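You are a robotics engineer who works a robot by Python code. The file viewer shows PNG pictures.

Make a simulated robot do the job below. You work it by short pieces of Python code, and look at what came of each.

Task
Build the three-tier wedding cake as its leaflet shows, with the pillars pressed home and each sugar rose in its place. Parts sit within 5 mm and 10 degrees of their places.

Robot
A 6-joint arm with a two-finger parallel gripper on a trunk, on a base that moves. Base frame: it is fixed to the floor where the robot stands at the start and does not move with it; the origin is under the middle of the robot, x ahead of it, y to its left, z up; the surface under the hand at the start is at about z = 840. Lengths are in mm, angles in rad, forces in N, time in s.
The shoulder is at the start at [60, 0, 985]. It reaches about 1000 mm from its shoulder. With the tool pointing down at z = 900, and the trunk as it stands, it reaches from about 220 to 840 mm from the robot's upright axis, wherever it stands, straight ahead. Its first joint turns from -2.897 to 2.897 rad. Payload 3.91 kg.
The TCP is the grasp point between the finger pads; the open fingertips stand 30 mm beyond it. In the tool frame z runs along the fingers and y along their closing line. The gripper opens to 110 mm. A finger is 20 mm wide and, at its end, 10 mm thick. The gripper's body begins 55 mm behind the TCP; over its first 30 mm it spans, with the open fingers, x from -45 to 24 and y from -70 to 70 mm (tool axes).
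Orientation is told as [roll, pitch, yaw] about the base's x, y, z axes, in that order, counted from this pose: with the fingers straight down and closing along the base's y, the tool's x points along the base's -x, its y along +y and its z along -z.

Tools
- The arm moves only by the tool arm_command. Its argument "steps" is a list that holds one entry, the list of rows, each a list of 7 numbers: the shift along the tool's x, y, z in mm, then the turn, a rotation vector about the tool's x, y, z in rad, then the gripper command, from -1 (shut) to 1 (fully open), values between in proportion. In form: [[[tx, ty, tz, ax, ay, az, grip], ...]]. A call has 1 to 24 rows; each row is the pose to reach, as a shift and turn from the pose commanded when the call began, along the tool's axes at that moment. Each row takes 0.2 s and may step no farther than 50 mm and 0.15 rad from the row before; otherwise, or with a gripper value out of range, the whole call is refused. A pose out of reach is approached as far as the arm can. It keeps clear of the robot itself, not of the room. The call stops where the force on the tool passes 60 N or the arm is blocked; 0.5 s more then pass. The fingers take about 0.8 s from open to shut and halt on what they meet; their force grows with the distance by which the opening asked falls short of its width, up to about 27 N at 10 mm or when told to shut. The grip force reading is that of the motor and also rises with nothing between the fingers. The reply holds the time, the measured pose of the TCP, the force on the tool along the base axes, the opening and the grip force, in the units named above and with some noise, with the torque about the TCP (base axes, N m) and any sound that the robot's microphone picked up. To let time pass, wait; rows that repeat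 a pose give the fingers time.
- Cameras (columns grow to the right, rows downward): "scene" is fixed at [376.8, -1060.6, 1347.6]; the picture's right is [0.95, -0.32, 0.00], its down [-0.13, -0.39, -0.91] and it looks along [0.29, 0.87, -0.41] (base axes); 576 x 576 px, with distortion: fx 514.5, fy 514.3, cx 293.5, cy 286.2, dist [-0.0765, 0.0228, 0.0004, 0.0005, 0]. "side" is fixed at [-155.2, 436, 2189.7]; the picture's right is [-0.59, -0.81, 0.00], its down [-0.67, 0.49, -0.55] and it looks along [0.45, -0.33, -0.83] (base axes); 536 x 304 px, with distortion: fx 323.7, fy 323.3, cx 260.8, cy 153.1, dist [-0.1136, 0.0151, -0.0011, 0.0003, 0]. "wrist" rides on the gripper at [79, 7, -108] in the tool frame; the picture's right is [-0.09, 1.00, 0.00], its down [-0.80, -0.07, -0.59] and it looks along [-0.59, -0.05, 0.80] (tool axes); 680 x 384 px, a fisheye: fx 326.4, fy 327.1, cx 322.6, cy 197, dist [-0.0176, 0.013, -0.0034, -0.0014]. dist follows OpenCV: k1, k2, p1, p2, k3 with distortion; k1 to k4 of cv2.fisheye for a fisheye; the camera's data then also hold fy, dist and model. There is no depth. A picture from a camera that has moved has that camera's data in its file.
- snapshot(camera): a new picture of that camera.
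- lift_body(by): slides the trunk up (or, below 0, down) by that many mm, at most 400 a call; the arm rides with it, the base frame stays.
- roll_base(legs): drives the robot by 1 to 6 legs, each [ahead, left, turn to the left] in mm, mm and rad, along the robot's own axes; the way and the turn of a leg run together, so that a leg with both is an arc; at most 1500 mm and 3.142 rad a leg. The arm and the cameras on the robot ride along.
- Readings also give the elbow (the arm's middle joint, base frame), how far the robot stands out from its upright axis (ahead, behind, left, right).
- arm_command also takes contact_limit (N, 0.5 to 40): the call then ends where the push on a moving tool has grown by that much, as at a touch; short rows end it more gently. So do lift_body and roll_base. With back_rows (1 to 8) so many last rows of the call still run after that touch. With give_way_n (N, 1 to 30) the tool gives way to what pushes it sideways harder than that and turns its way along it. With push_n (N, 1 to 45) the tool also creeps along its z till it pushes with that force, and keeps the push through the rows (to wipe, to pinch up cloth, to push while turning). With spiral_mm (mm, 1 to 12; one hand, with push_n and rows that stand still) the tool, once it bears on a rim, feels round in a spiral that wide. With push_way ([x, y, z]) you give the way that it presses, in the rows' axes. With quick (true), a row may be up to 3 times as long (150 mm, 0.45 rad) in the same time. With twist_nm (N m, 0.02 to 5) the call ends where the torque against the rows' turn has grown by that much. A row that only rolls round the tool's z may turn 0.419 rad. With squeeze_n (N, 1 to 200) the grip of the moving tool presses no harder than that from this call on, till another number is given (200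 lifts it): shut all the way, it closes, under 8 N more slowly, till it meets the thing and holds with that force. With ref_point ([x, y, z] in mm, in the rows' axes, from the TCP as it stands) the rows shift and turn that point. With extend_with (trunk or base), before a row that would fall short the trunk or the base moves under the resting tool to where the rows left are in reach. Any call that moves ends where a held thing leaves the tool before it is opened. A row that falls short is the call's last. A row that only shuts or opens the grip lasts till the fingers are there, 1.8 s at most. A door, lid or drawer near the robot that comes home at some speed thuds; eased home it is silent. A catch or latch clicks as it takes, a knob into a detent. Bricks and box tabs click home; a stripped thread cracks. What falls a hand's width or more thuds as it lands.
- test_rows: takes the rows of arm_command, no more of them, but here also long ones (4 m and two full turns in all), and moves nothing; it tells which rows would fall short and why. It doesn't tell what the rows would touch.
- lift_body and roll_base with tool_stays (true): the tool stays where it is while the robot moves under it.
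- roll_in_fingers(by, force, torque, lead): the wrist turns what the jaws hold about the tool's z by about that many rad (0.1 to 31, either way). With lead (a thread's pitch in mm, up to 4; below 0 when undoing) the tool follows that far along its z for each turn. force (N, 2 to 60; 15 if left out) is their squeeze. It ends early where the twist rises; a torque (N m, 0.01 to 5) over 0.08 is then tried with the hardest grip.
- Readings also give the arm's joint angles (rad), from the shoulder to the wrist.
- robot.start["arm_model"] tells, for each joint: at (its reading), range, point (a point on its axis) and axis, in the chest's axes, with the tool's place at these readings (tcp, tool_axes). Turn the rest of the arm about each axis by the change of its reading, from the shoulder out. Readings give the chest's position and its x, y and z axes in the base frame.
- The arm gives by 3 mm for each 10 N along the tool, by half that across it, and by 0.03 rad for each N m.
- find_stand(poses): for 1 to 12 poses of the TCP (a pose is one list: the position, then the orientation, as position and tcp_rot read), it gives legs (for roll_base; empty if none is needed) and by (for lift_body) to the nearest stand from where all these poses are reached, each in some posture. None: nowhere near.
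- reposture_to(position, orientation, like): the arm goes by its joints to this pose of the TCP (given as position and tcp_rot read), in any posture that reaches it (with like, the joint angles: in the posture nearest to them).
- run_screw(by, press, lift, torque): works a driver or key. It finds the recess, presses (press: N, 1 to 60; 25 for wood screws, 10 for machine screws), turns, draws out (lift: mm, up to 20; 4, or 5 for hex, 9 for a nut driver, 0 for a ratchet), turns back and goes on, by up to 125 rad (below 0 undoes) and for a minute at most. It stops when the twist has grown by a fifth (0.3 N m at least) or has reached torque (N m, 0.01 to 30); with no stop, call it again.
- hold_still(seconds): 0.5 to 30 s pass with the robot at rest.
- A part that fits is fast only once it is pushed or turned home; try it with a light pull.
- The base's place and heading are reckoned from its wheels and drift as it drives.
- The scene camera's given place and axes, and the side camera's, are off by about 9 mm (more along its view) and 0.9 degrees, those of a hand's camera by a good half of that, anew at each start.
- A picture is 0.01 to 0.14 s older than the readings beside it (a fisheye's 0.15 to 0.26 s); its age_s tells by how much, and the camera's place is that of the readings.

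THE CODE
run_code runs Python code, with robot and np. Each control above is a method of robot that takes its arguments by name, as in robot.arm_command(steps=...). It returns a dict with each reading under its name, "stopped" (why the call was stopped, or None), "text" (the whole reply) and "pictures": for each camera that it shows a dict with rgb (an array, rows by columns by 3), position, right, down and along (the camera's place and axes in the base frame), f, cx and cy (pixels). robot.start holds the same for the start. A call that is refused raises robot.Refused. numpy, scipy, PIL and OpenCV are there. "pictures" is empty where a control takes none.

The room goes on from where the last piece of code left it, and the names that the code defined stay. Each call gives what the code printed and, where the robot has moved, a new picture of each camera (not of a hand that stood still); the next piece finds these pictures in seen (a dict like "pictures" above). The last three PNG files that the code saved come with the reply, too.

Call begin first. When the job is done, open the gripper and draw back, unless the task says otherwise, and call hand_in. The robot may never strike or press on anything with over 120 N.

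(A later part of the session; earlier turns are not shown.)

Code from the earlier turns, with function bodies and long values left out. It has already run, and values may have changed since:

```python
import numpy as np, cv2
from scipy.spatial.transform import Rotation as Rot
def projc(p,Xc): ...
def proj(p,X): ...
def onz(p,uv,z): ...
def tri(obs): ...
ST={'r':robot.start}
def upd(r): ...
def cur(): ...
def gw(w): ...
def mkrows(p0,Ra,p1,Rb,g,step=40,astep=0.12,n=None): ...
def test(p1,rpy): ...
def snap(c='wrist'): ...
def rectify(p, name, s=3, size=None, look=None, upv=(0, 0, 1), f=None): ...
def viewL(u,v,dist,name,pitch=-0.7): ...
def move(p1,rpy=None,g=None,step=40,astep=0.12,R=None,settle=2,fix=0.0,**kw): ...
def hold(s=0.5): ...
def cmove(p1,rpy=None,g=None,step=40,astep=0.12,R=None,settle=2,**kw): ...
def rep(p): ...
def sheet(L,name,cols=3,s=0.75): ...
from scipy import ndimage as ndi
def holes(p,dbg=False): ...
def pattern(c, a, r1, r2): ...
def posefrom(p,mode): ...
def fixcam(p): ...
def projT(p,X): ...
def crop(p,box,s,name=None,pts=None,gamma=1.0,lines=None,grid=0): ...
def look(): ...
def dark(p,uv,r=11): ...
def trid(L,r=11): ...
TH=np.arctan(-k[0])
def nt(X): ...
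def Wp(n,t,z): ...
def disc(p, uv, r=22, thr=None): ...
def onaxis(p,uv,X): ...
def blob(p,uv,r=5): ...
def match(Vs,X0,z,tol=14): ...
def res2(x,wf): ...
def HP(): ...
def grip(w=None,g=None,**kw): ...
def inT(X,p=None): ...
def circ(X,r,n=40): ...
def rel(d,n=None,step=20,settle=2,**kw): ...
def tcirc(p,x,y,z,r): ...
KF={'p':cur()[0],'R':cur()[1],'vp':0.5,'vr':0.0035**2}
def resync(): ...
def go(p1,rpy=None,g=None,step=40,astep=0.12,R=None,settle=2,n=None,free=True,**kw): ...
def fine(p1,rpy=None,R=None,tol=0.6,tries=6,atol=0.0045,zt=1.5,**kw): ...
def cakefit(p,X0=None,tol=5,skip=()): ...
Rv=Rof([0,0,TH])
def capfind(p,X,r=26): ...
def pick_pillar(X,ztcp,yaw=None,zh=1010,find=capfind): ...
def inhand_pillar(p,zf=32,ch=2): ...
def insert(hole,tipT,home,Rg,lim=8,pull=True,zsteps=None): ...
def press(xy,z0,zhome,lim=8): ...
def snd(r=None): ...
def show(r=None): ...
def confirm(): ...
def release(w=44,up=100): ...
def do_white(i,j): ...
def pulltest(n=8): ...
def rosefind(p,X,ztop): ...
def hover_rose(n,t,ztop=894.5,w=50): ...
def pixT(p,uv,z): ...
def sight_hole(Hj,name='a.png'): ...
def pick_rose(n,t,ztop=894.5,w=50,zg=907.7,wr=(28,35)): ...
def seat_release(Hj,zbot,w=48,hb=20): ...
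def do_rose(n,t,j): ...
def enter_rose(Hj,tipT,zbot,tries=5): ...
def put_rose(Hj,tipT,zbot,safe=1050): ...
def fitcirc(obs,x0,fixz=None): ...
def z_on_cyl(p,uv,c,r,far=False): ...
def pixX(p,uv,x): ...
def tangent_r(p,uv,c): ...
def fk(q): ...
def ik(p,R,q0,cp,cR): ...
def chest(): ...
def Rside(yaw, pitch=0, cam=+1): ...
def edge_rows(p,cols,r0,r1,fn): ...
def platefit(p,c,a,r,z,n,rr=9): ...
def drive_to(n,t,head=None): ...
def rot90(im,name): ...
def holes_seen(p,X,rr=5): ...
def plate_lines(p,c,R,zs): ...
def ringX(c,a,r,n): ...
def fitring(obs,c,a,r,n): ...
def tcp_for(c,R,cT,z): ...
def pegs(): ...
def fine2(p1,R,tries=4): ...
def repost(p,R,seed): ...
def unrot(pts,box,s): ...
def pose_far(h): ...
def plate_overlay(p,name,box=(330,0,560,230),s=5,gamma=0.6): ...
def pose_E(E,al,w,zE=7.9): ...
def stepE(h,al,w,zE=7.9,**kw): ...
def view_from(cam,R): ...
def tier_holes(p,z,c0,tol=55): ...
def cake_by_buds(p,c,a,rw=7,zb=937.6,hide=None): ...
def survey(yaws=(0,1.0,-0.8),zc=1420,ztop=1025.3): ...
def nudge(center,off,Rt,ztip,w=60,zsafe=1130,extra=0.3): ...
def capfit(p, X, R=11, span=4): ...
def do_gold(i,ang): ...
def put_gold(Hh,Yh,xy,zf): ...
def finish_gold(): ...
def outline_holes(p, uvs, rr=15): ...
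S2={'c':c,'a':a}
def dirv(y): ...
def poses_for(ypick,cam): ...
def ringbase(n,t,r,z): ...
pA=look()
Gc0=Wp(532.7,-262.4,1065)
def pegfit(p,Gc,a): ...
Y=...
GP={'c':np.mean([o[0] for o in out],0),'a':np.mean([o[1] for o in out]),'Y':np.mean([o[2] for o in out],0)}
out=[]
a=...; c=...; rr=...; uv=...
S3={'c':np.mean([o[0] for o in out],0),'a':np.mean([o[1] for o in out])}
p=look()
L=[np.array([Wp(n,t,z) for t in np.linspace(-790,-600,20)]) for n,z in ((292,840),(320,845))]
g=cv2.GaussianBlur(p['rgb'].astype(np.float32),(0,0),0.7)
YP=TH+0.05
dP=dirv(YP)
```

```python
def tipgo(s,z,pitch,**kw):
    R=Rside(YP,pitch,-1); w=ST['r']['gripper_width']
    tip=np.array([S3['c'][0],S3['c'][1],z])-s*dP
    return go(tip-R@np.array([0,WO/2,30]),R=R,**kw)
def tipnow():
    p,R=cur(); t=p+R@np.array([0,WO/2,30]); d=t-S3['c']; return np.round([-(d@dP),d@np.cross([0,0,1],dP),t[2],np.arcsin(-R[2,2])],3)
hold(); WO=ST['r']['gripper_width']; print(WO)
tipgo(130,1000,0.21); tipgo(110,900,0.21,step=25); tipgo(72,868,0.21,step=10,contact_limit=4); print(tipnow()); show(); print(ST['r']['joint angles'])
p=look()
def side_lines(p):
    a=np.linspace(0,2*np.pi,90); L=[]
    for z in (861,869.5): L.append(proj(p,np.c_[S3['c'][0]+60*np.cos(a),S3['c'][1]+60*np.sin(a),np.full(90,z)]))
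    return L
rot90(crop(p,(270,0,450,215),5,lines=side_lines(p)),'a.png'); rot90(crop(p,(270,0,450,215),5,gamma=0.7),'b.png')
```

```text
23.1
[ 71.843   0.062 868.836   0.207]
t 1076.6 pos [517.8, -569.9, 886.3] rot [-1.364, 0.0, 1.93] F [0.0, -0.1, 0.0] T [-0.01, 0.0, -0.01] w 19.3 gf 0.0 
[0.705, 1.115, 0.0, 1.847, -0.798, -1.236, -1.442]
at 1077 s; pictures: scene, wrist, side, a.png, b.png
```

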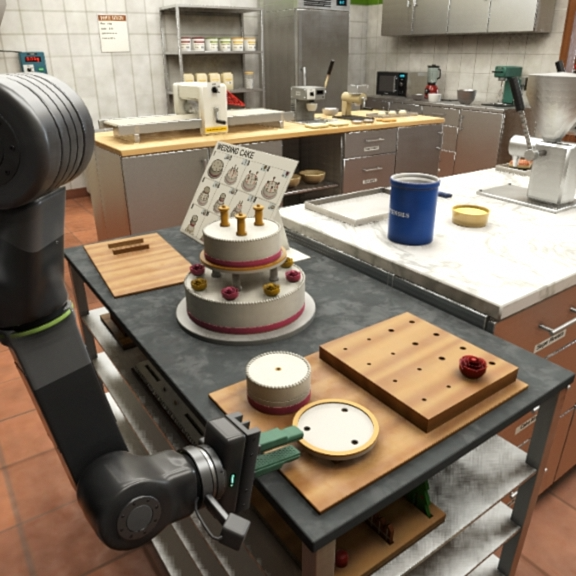

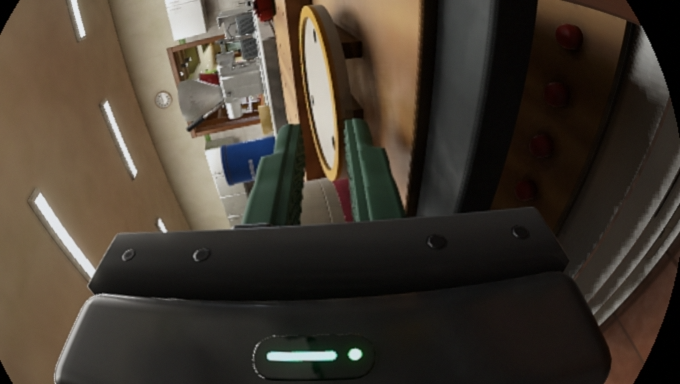

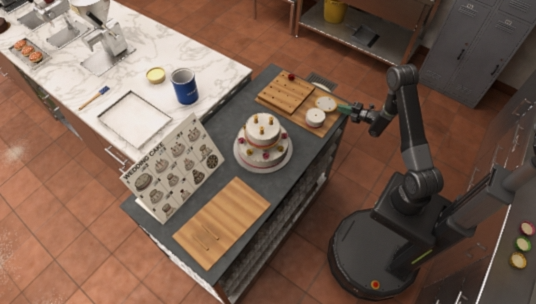

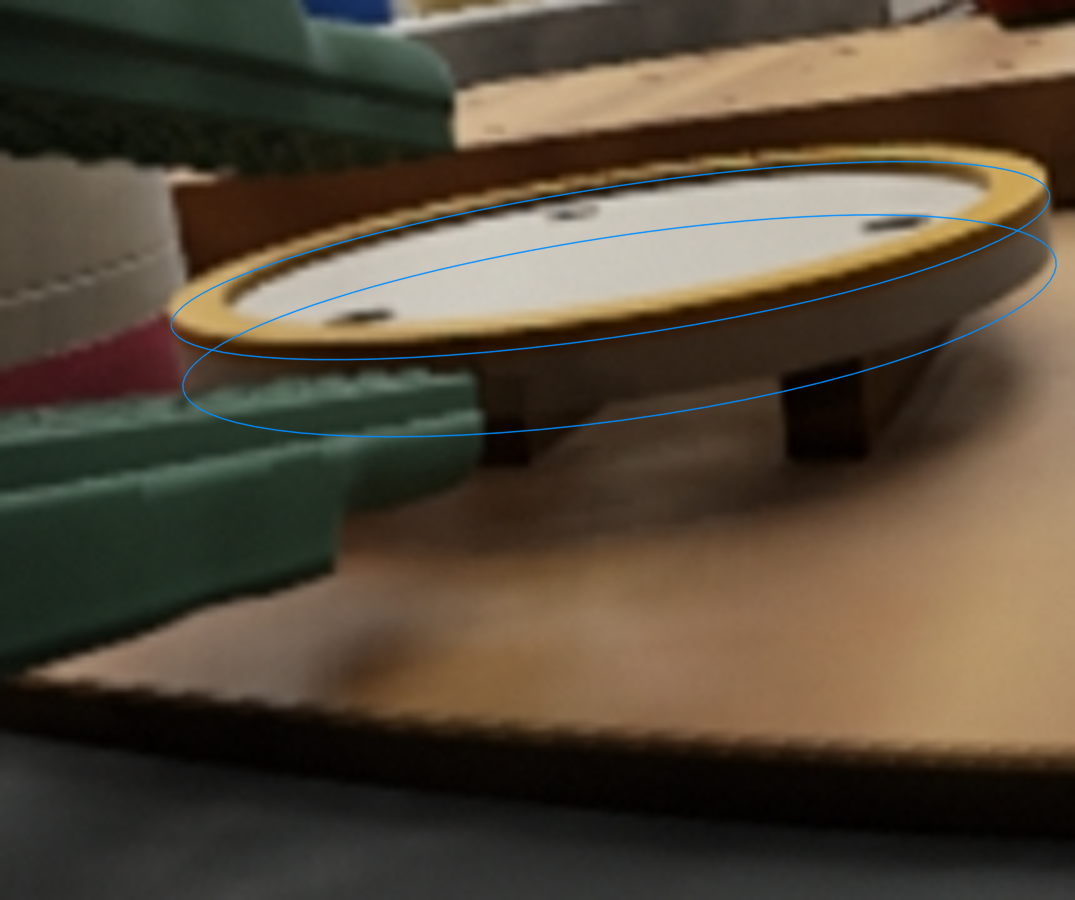

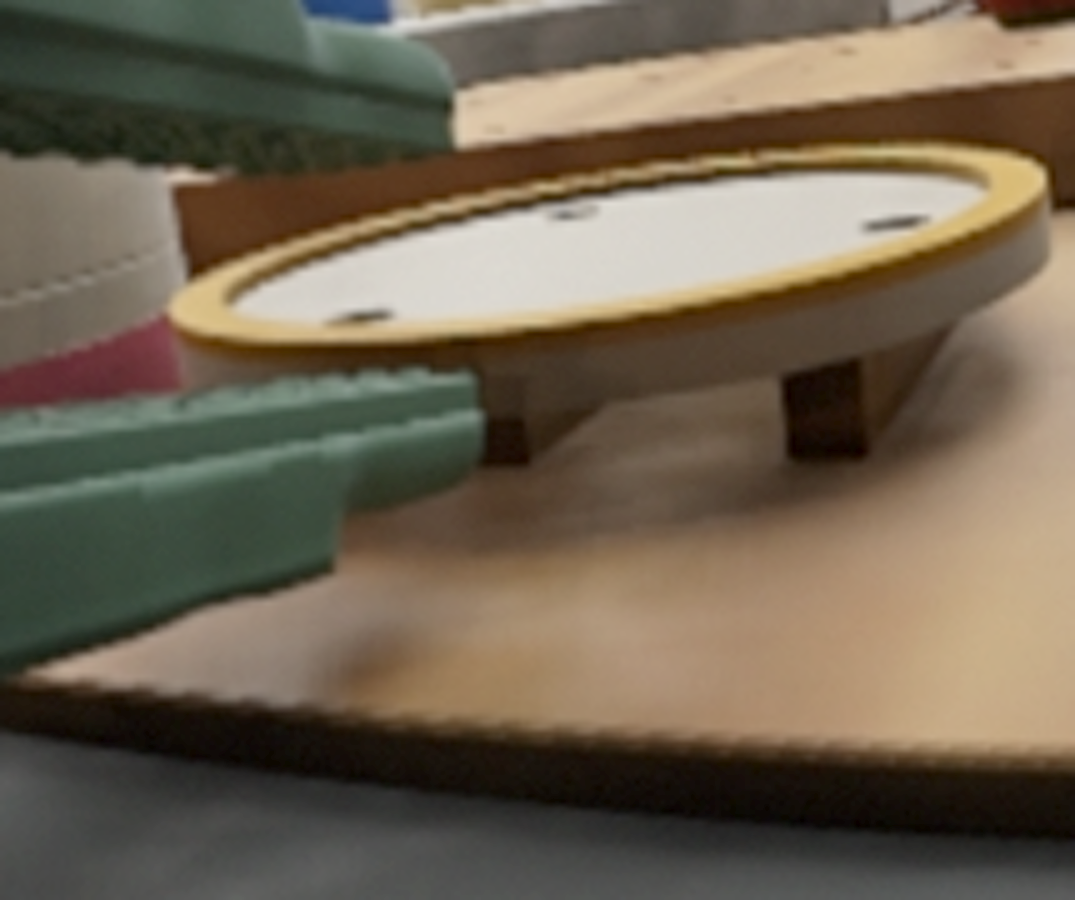

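```python
WO=19.3; print(tipnow())
tipgo(70,863,0.21,step=3,contact_limit=3); print(tipnow()); show()
r=tipgo(70,853,0.21,step=0.8,contact_limit=2.5,free=False); print(tipnow()); show(); hold(); print(ST['r']['mean force'],tipnow())
p=look()
def side_lines(p,c=None,z0=863):
    c=S3['c'] if c is None else c
    a=np.linspace(0,2*np.pi,90); L=[]
    for z in (z0,z0+8.5): L.append(proj(p,np.c_[c[0]+60*np.cos(a),c[1]+60*np.sin(a),np.full(90,z)]))
    return L
rot90(crop(p,(270,0,450,215),5,lines=side_lines(p)),'a.png'); rot90(crop(p,(270,0,450,215),5,gamma=0.7),'b.png')
```

```text
[ 71.453   0.064 870.696   0.207]
[ 68.253  -0.797 863.596   0.207]
t 1078.3 pos [521.1, -569.6, 879.2] rot [-1.364, 0.0, 1.93] F [0.4, 1.1, -0.6] T [0.01, 0.02, -0.01] w 19.3 gf 0.1 
STOPPED stopped in row 12: the force on the tool changed by as much as was asked; the commanded pose now lies on the row's line, as far along as the tool got
[ 70.268  -0.48  857.196   0.207]
t 1081.1 pos [519.1, -570.0, 872.8] rot [-1.364, 0.0, 1.93] F [-0.1, 1.2, 1.8] T [0.02, -0.05, 0.01] w 19.1 gf 0.1 STOP
[0.11, 1.28, 1.51] [ 70.268  -0.48  857.196   0.207]
at 1082 s; pictures: scene, wrist, side, a.png, b.png
```

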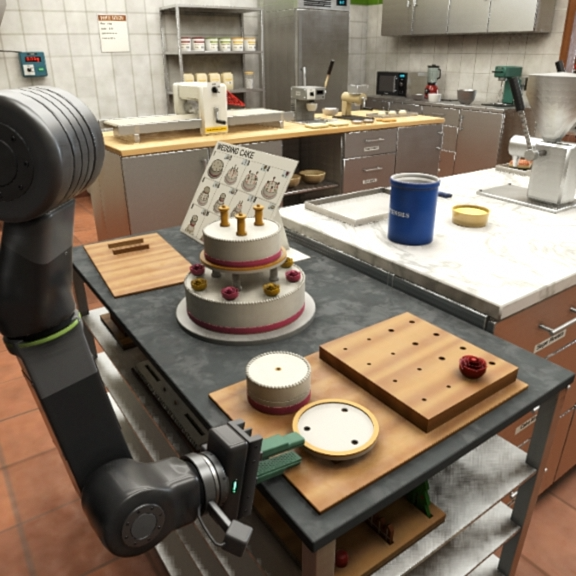

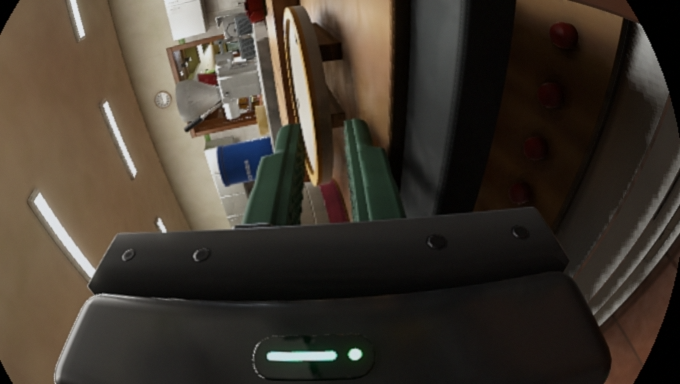

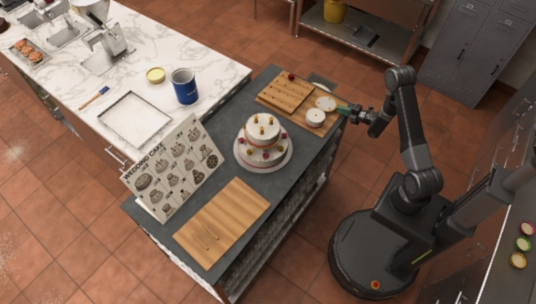

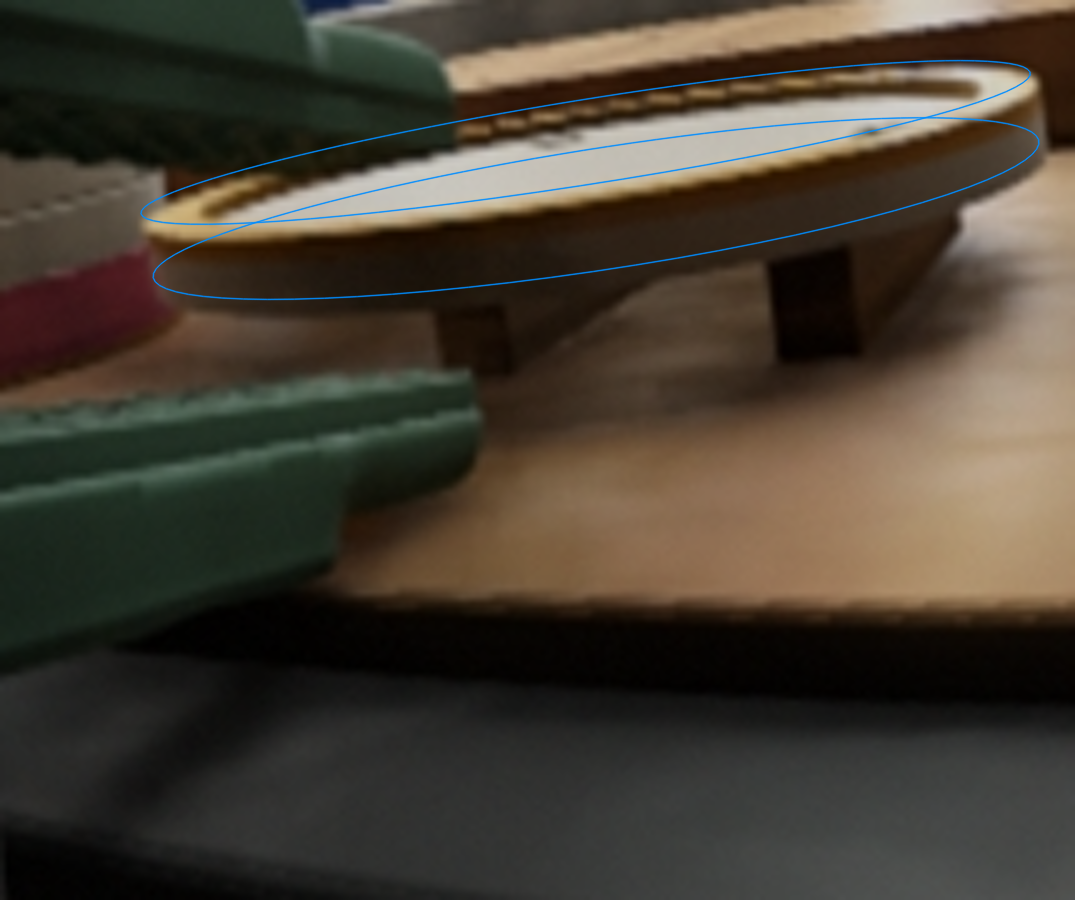

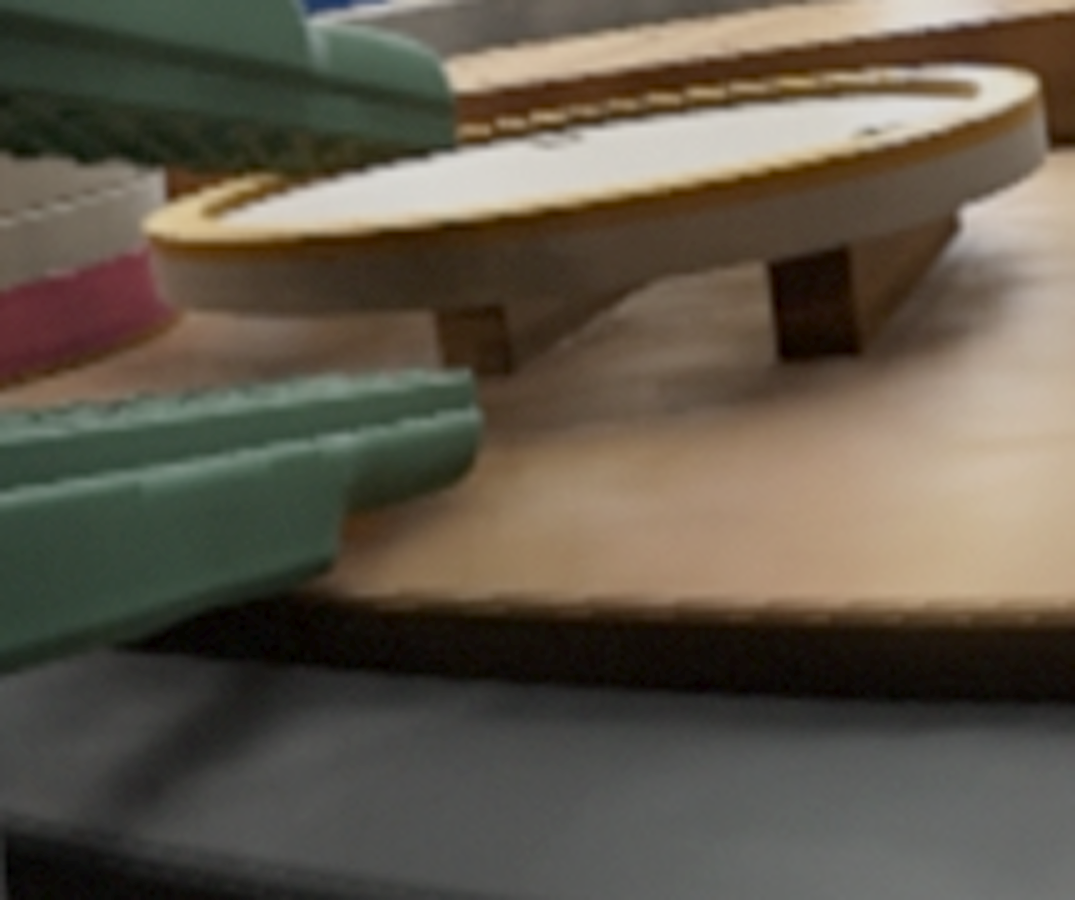

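```python
z0=KF['p'][2]
go(KF['p']+[0,0,1.2],free=False); print(tipnow(),ST['r'].get('mean force'))
go(KF['p']+dP*9,step=2,contact_limit=3,free=False); print(tipnow(),ST['r'].get('mean force'))
p=look(); rot90(crop(p,(270,0,450,215),5,gamma=0.7),'a.png')
go(KF['p']+dP*10,step=2,contact_limit=3,free=False); print(tipnow(),ST['r'].get('mean force'))
p=look(); rot90(crop(p,(270,0,450,215),5,gamma=0.7,lines=side_lines(p,z0=862)),'b.png')
```

```text
[ 69.858  -0.524 858.496   0.207] [0.62, -0.05, 0.37]
STOPPED stopped in row 6: the force on the tool changed by as much as was asked; the commanded pose now lies on the row's line, as far along as the tool got
[ 62.913   0.964 858.696   0.207] None
STOPPED stopped in row 2: the force on the tool changed by as much as was asked; the commanded pose now lies on the row's line, as far along as the tool got
[ 62.325   2.559 858.196   0.207] None
at 1087 s; pictures: scene, wrist, side, a.png, b.png
```

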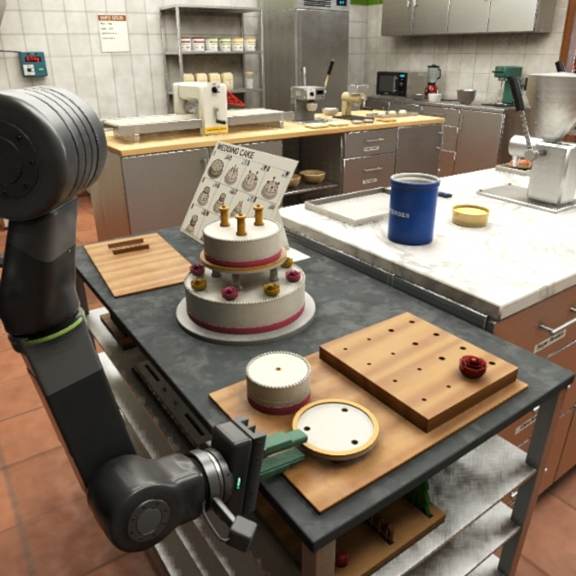

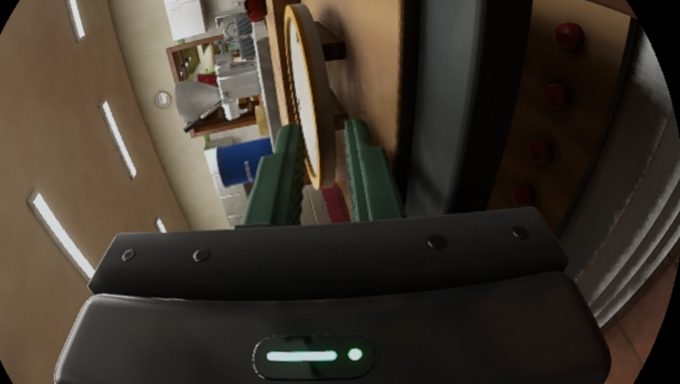

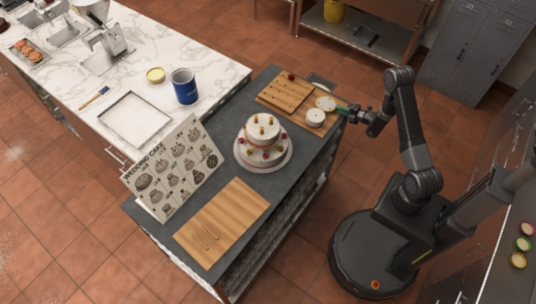

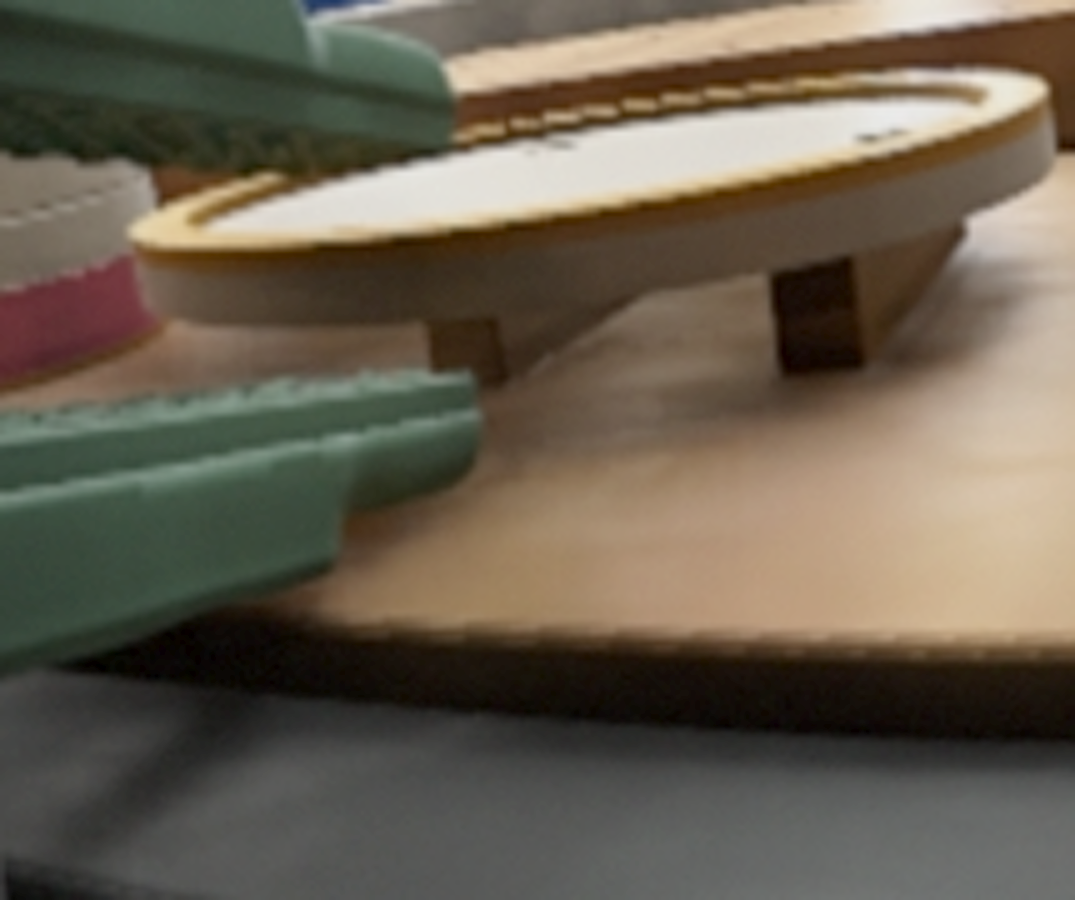

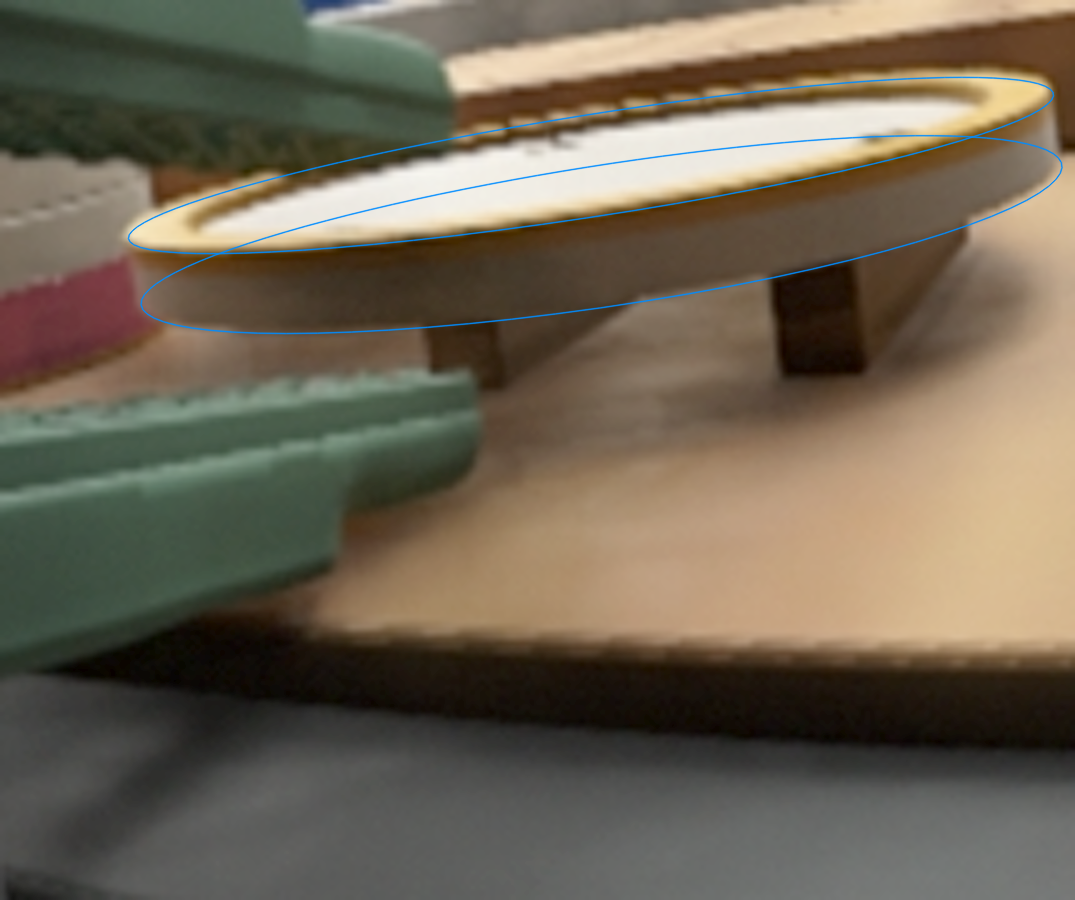

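```python
show(); hold(1.0); show(); F=np.array(ST['r']['mean force']); print(F, 'along',F@dP,'left',F@np.cross([0,0,1],dP), ST['r']['wrist_torque'])
ps=snap('scene'); crop(ps,(170,390,340,570),6,'a.png',gamma=0.7)
print(ST['r']['text'])
```

```text
t 1087.1 pos [525.5, -564.4, 873.8] rot [-1.364, 0.0, 1.93] F [-0.2, 0.0, 0.9] T [-0.01, -0.03, 0.05] w 19.1 gf 0.0 
t 1088.1 pos [525.5, -564.5, 873.8] rot [-1.364, 0.0, 1.93] F [0.0, 0.0, 0.9] T [0.03, -0.02, 0.02] w 19.2 gf 0.0 
[-0.12  0.76  0.37] along 0.15050253468599092 left 0.7545521764948346 [0.03, -0.02, 0.02]
clock: 1088.1
position: [525.5, -564.5, 873.8]
tcp_rot: [-1.364, 0.0, 1.93]
force: [0.0, 0.0, 0.9]
mean force: [-0.12, 0.76, 0.37]
wrist_torque: [0.03, -0.02, 0.02]
gripper_width: 19.2
grip_force: 0.0
joint angles: [0.684, 1.147, 0.0, 1.82, -0.775, -1.237, -1.447]
elbow: [300.4, -568.1, 1273.4]
trunk travel left (down, up): [-465.0, 75.0]
robot x, y, heading: [-98.8, -448.8, 0.301]
stands out: [599.0, 280.0, 280.0, 407.0]
chest position: [-101.0, -450.1, 1050.6]
chest axes: [[0.9548, 0.2971, -0.0011], [-0.2971, 0.9548, 0.0012], [0.0014, -0.0008, 1.0]]
at 1088 s; pictures: scene, wrist, side, a.png
```

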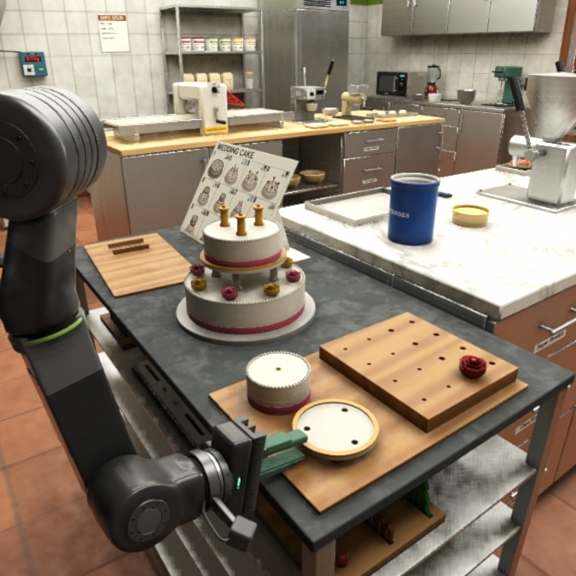

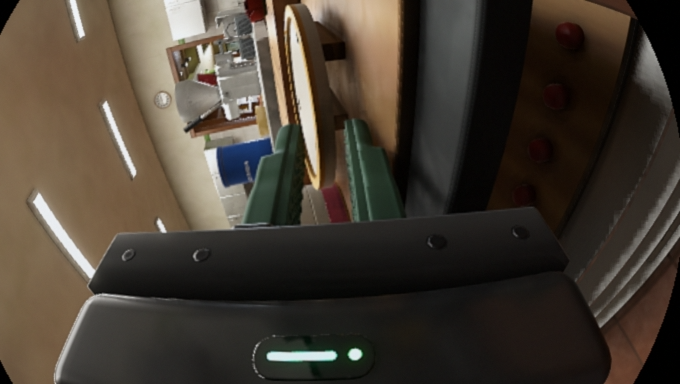

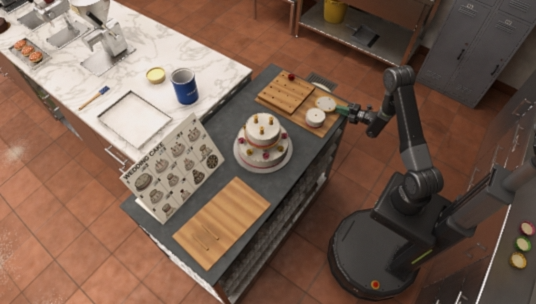

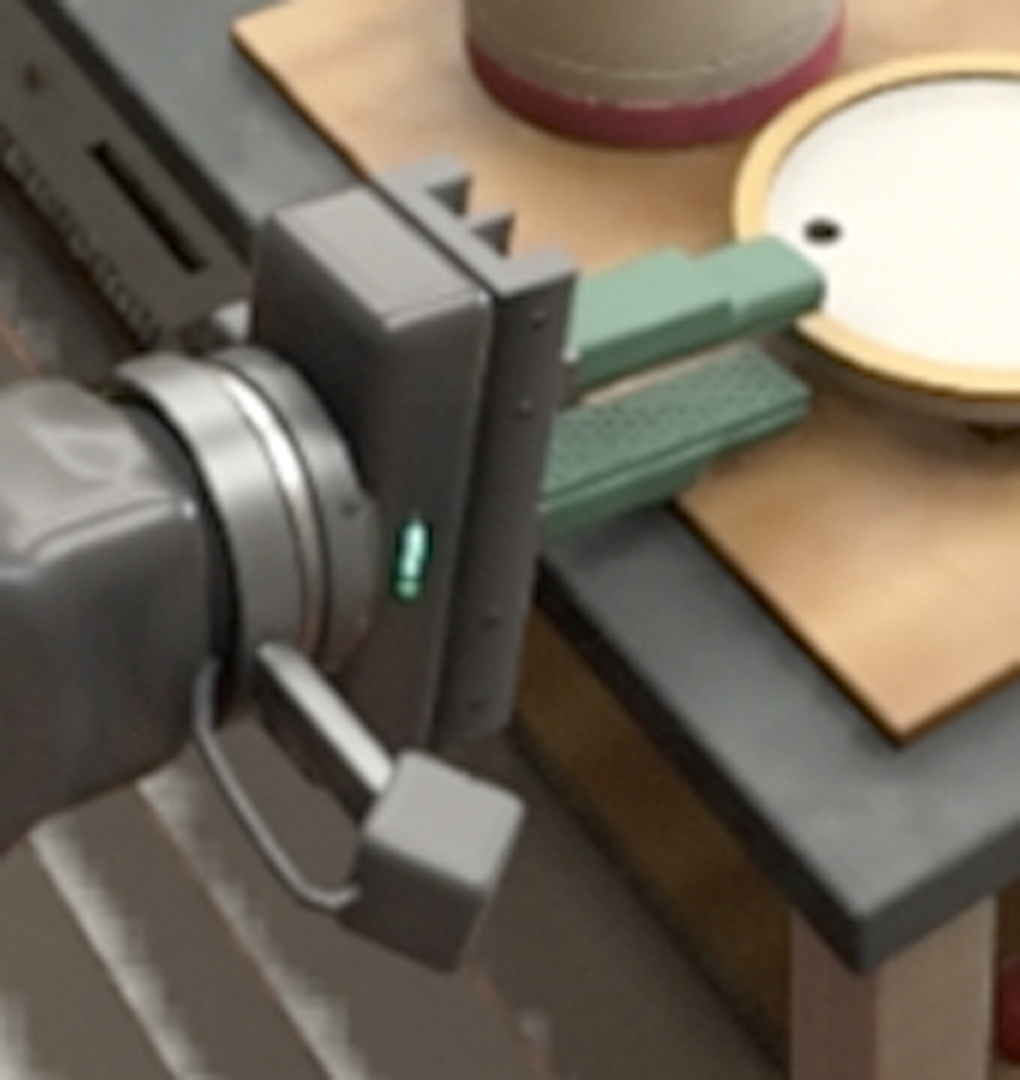

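```python
go(KF['p']+[0,0,1.6]-1.5*np.cross([0,0,1],dP),free=False); print(tipnow(),ST['r'].get('mean force'))
go(KF['p']+dP*8,step=2,contact_limit=4,free=False); print(tipnow(),ST['r'].get('mean force')); show()
p=look(); rot90(crop(p,(270,0,450,215),5,gamma=0.7,lines=side_lines(p,z0=862)),'b.png')
```

```text
[ 62.232   0.499 858.496   0.207] [0.08, 0.21, -0.27]
[ 55.15    0.338 859.896   0.207] [0.04, 0.35, -0.13]
t 1090.4 pos [533.0, -564.0, 875.5] rot [-1.364, 0.0, 1.93] F [0.1, 0.1, 0.5] T [-0.01, -0.02, 0.01] w 19.3 gf 0.0
at 1091 s; pictures: scene, wrist, side, b.png
```

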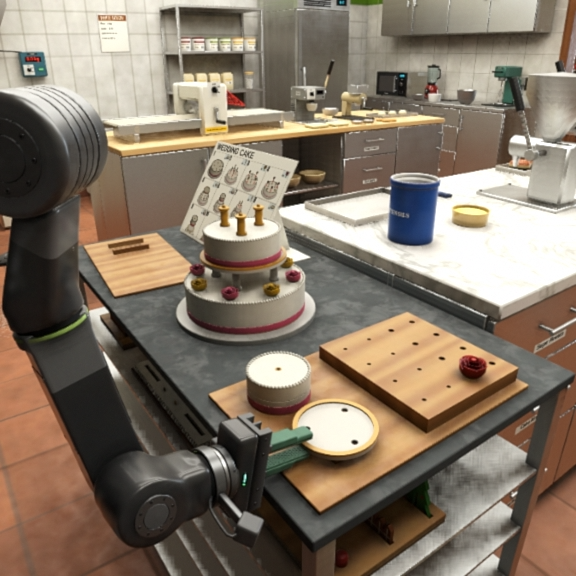

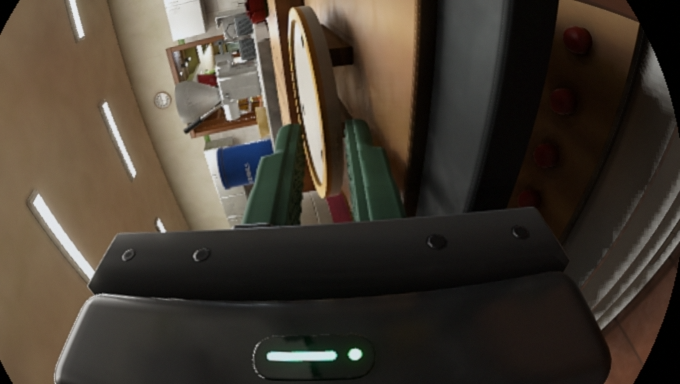

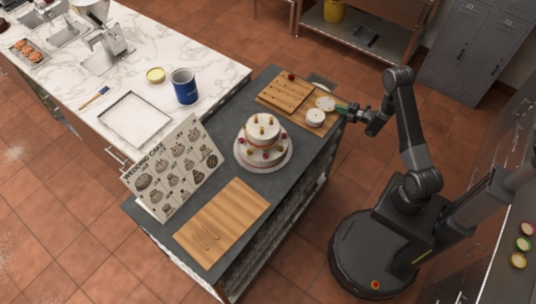

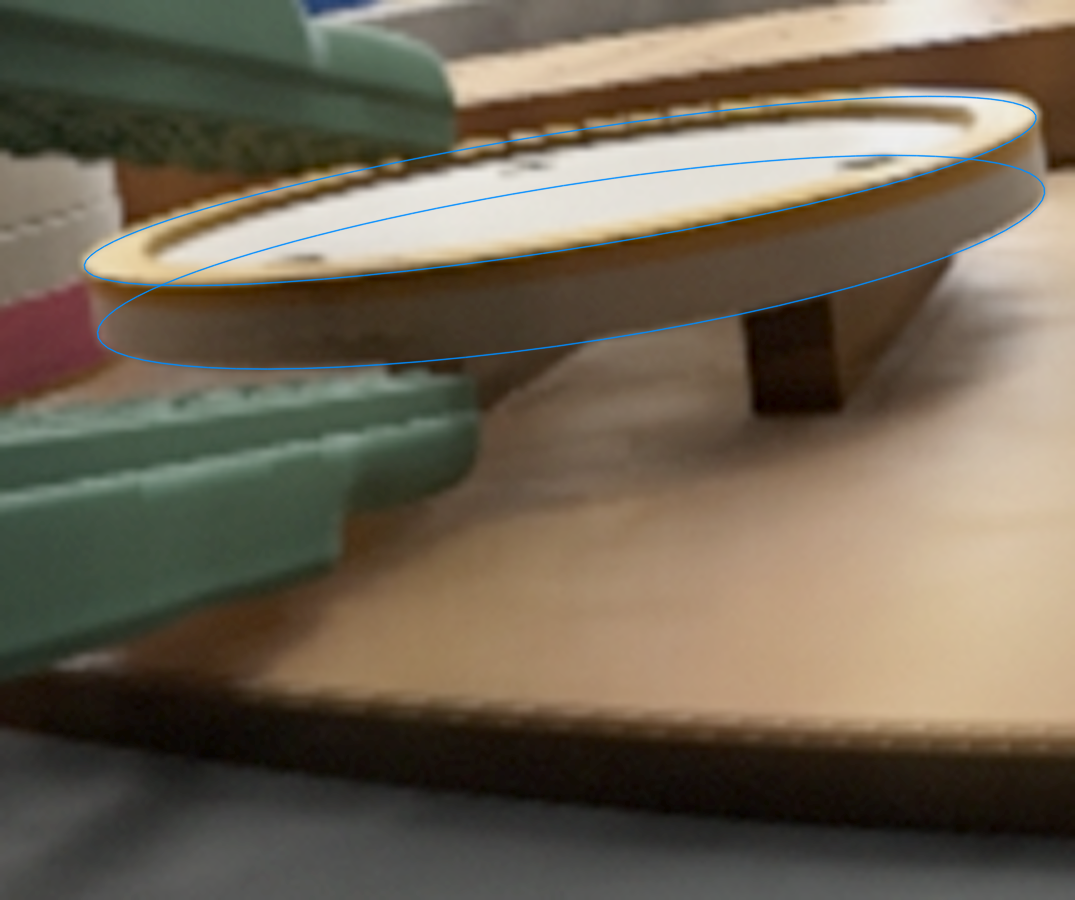

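```python
def tipKF():
    t=KF['p']+KF['R']@np.array([0,WO/2,30]); return t
def tiprel(d,dpitch,**kw):
    t=tipKF()+np.asarray(d,float); ax=np.cross([0,0,1],dP)
    R=Rot.from_rotvec(ax*dpitch).as_matrix()@KF['R']
    return go(t-R@np.array([0,WO/2,30]),R=R,**kw)
print(tipKF()-S3['c'],tipKF()[2])
tiprel(dP*6.5+[0,0,-0.3],-0.04,step=1.5,astep=0.01,contact_limit=4,free=False); print(tipnow(),ST['r'].get('mean force'))
p=look(); rot90(crop(p,(270,0,450,215),5,gamma=0.7,lines=side_lines(p,z0=862)),'b.png')
```

```text
[-51.333 -17.812  -6.704] 859.7958391664262
[ 50.02   -1.018 859.331   0.166] [-0.53, -0.11, -0.22]
at 1093 s; pictures: scene, wrist, side, b.png
```

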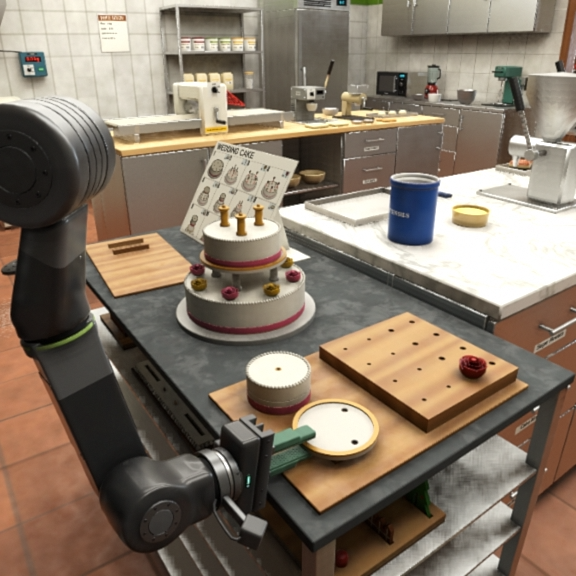

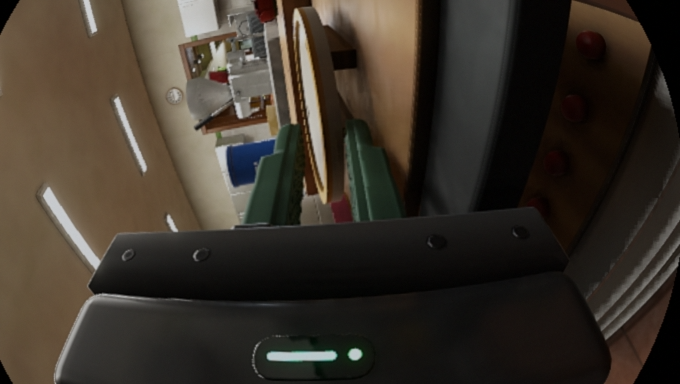

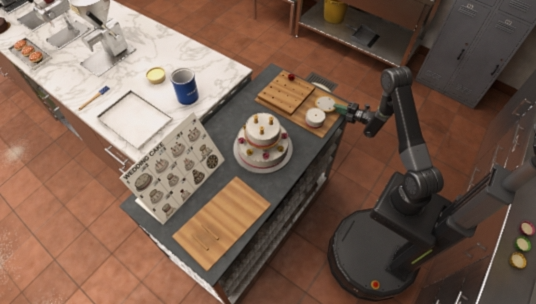

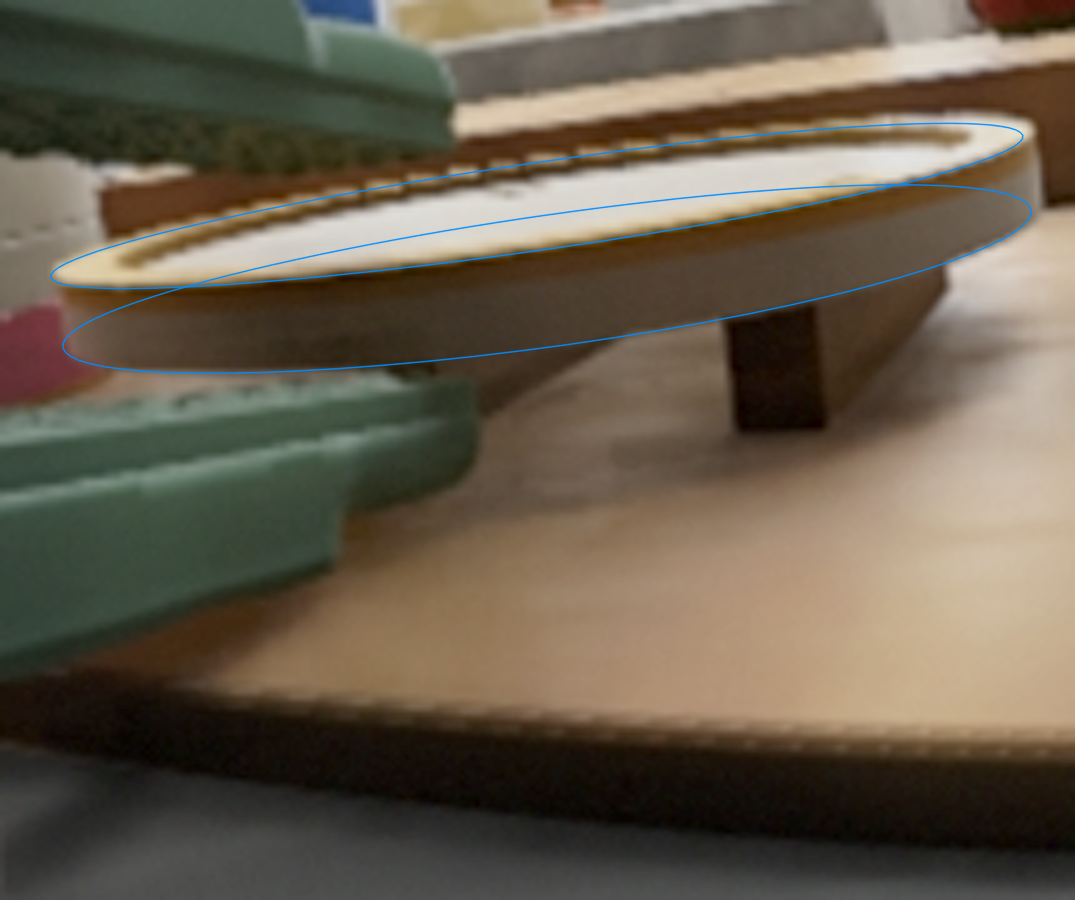

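```python
tiprel(dP*2.3+[0,0,0.8],-0.045,step=1.0,astep=0.01,contact_limit=4,free=False); print(tipnow(),ST['r'].get('mean force'))
tiprel([0,0,2.0],-0.085,step=1.0,astep=0.012,contact_limit=4,free=False); print(tipnow(),ST['r'].get('mean force'))
pB=look(); PRE=(cur(),(KF['p'].copy(),KF['R'].copy()))
rot90(crop(pB,(270,0,450,215),5,gamma=0.7,lines=side_lines(pB,z0=862)),'a.png')
if not ST['r']['stopped']:
    grip(g=-1,squeeze_n=7); hold(); show()
    grip(g=-1,squeeze_n=200); hold(); show(); print(ST['r']['mean force'])
    pC=look(); rot90(crop(pC,(270,0,450,215),5,gamma=0.7),'b.png')
```

```text
[ 47.087  -1.443 860.534   0.127] [-0.41, 0.6, 0.92]
[ 46.343  -0.934 863.123   0.038] [-0.35, 1.34, 1.35]
t 1099.0 pos [538.8, -562.5, 871.4] rot [-1.531, 0.003, 1.928] F [-0.1, -0.3, 0.1] T [0.02, 0.03, 0.02] w 8.8 gf 12.4 
t 1099.8 pos [538.8, -562.5, 871.5] rot [-1.531, 0.003, 1.928] F [0.3, -0.2, -0.1] T [-0.03, 0.07, 0.04] w 8.8 gf 12.0 
[-0.46, 0.34, -0.1]
at 1100 s; pictures: scene, wrist, side, a.png, b.png
```

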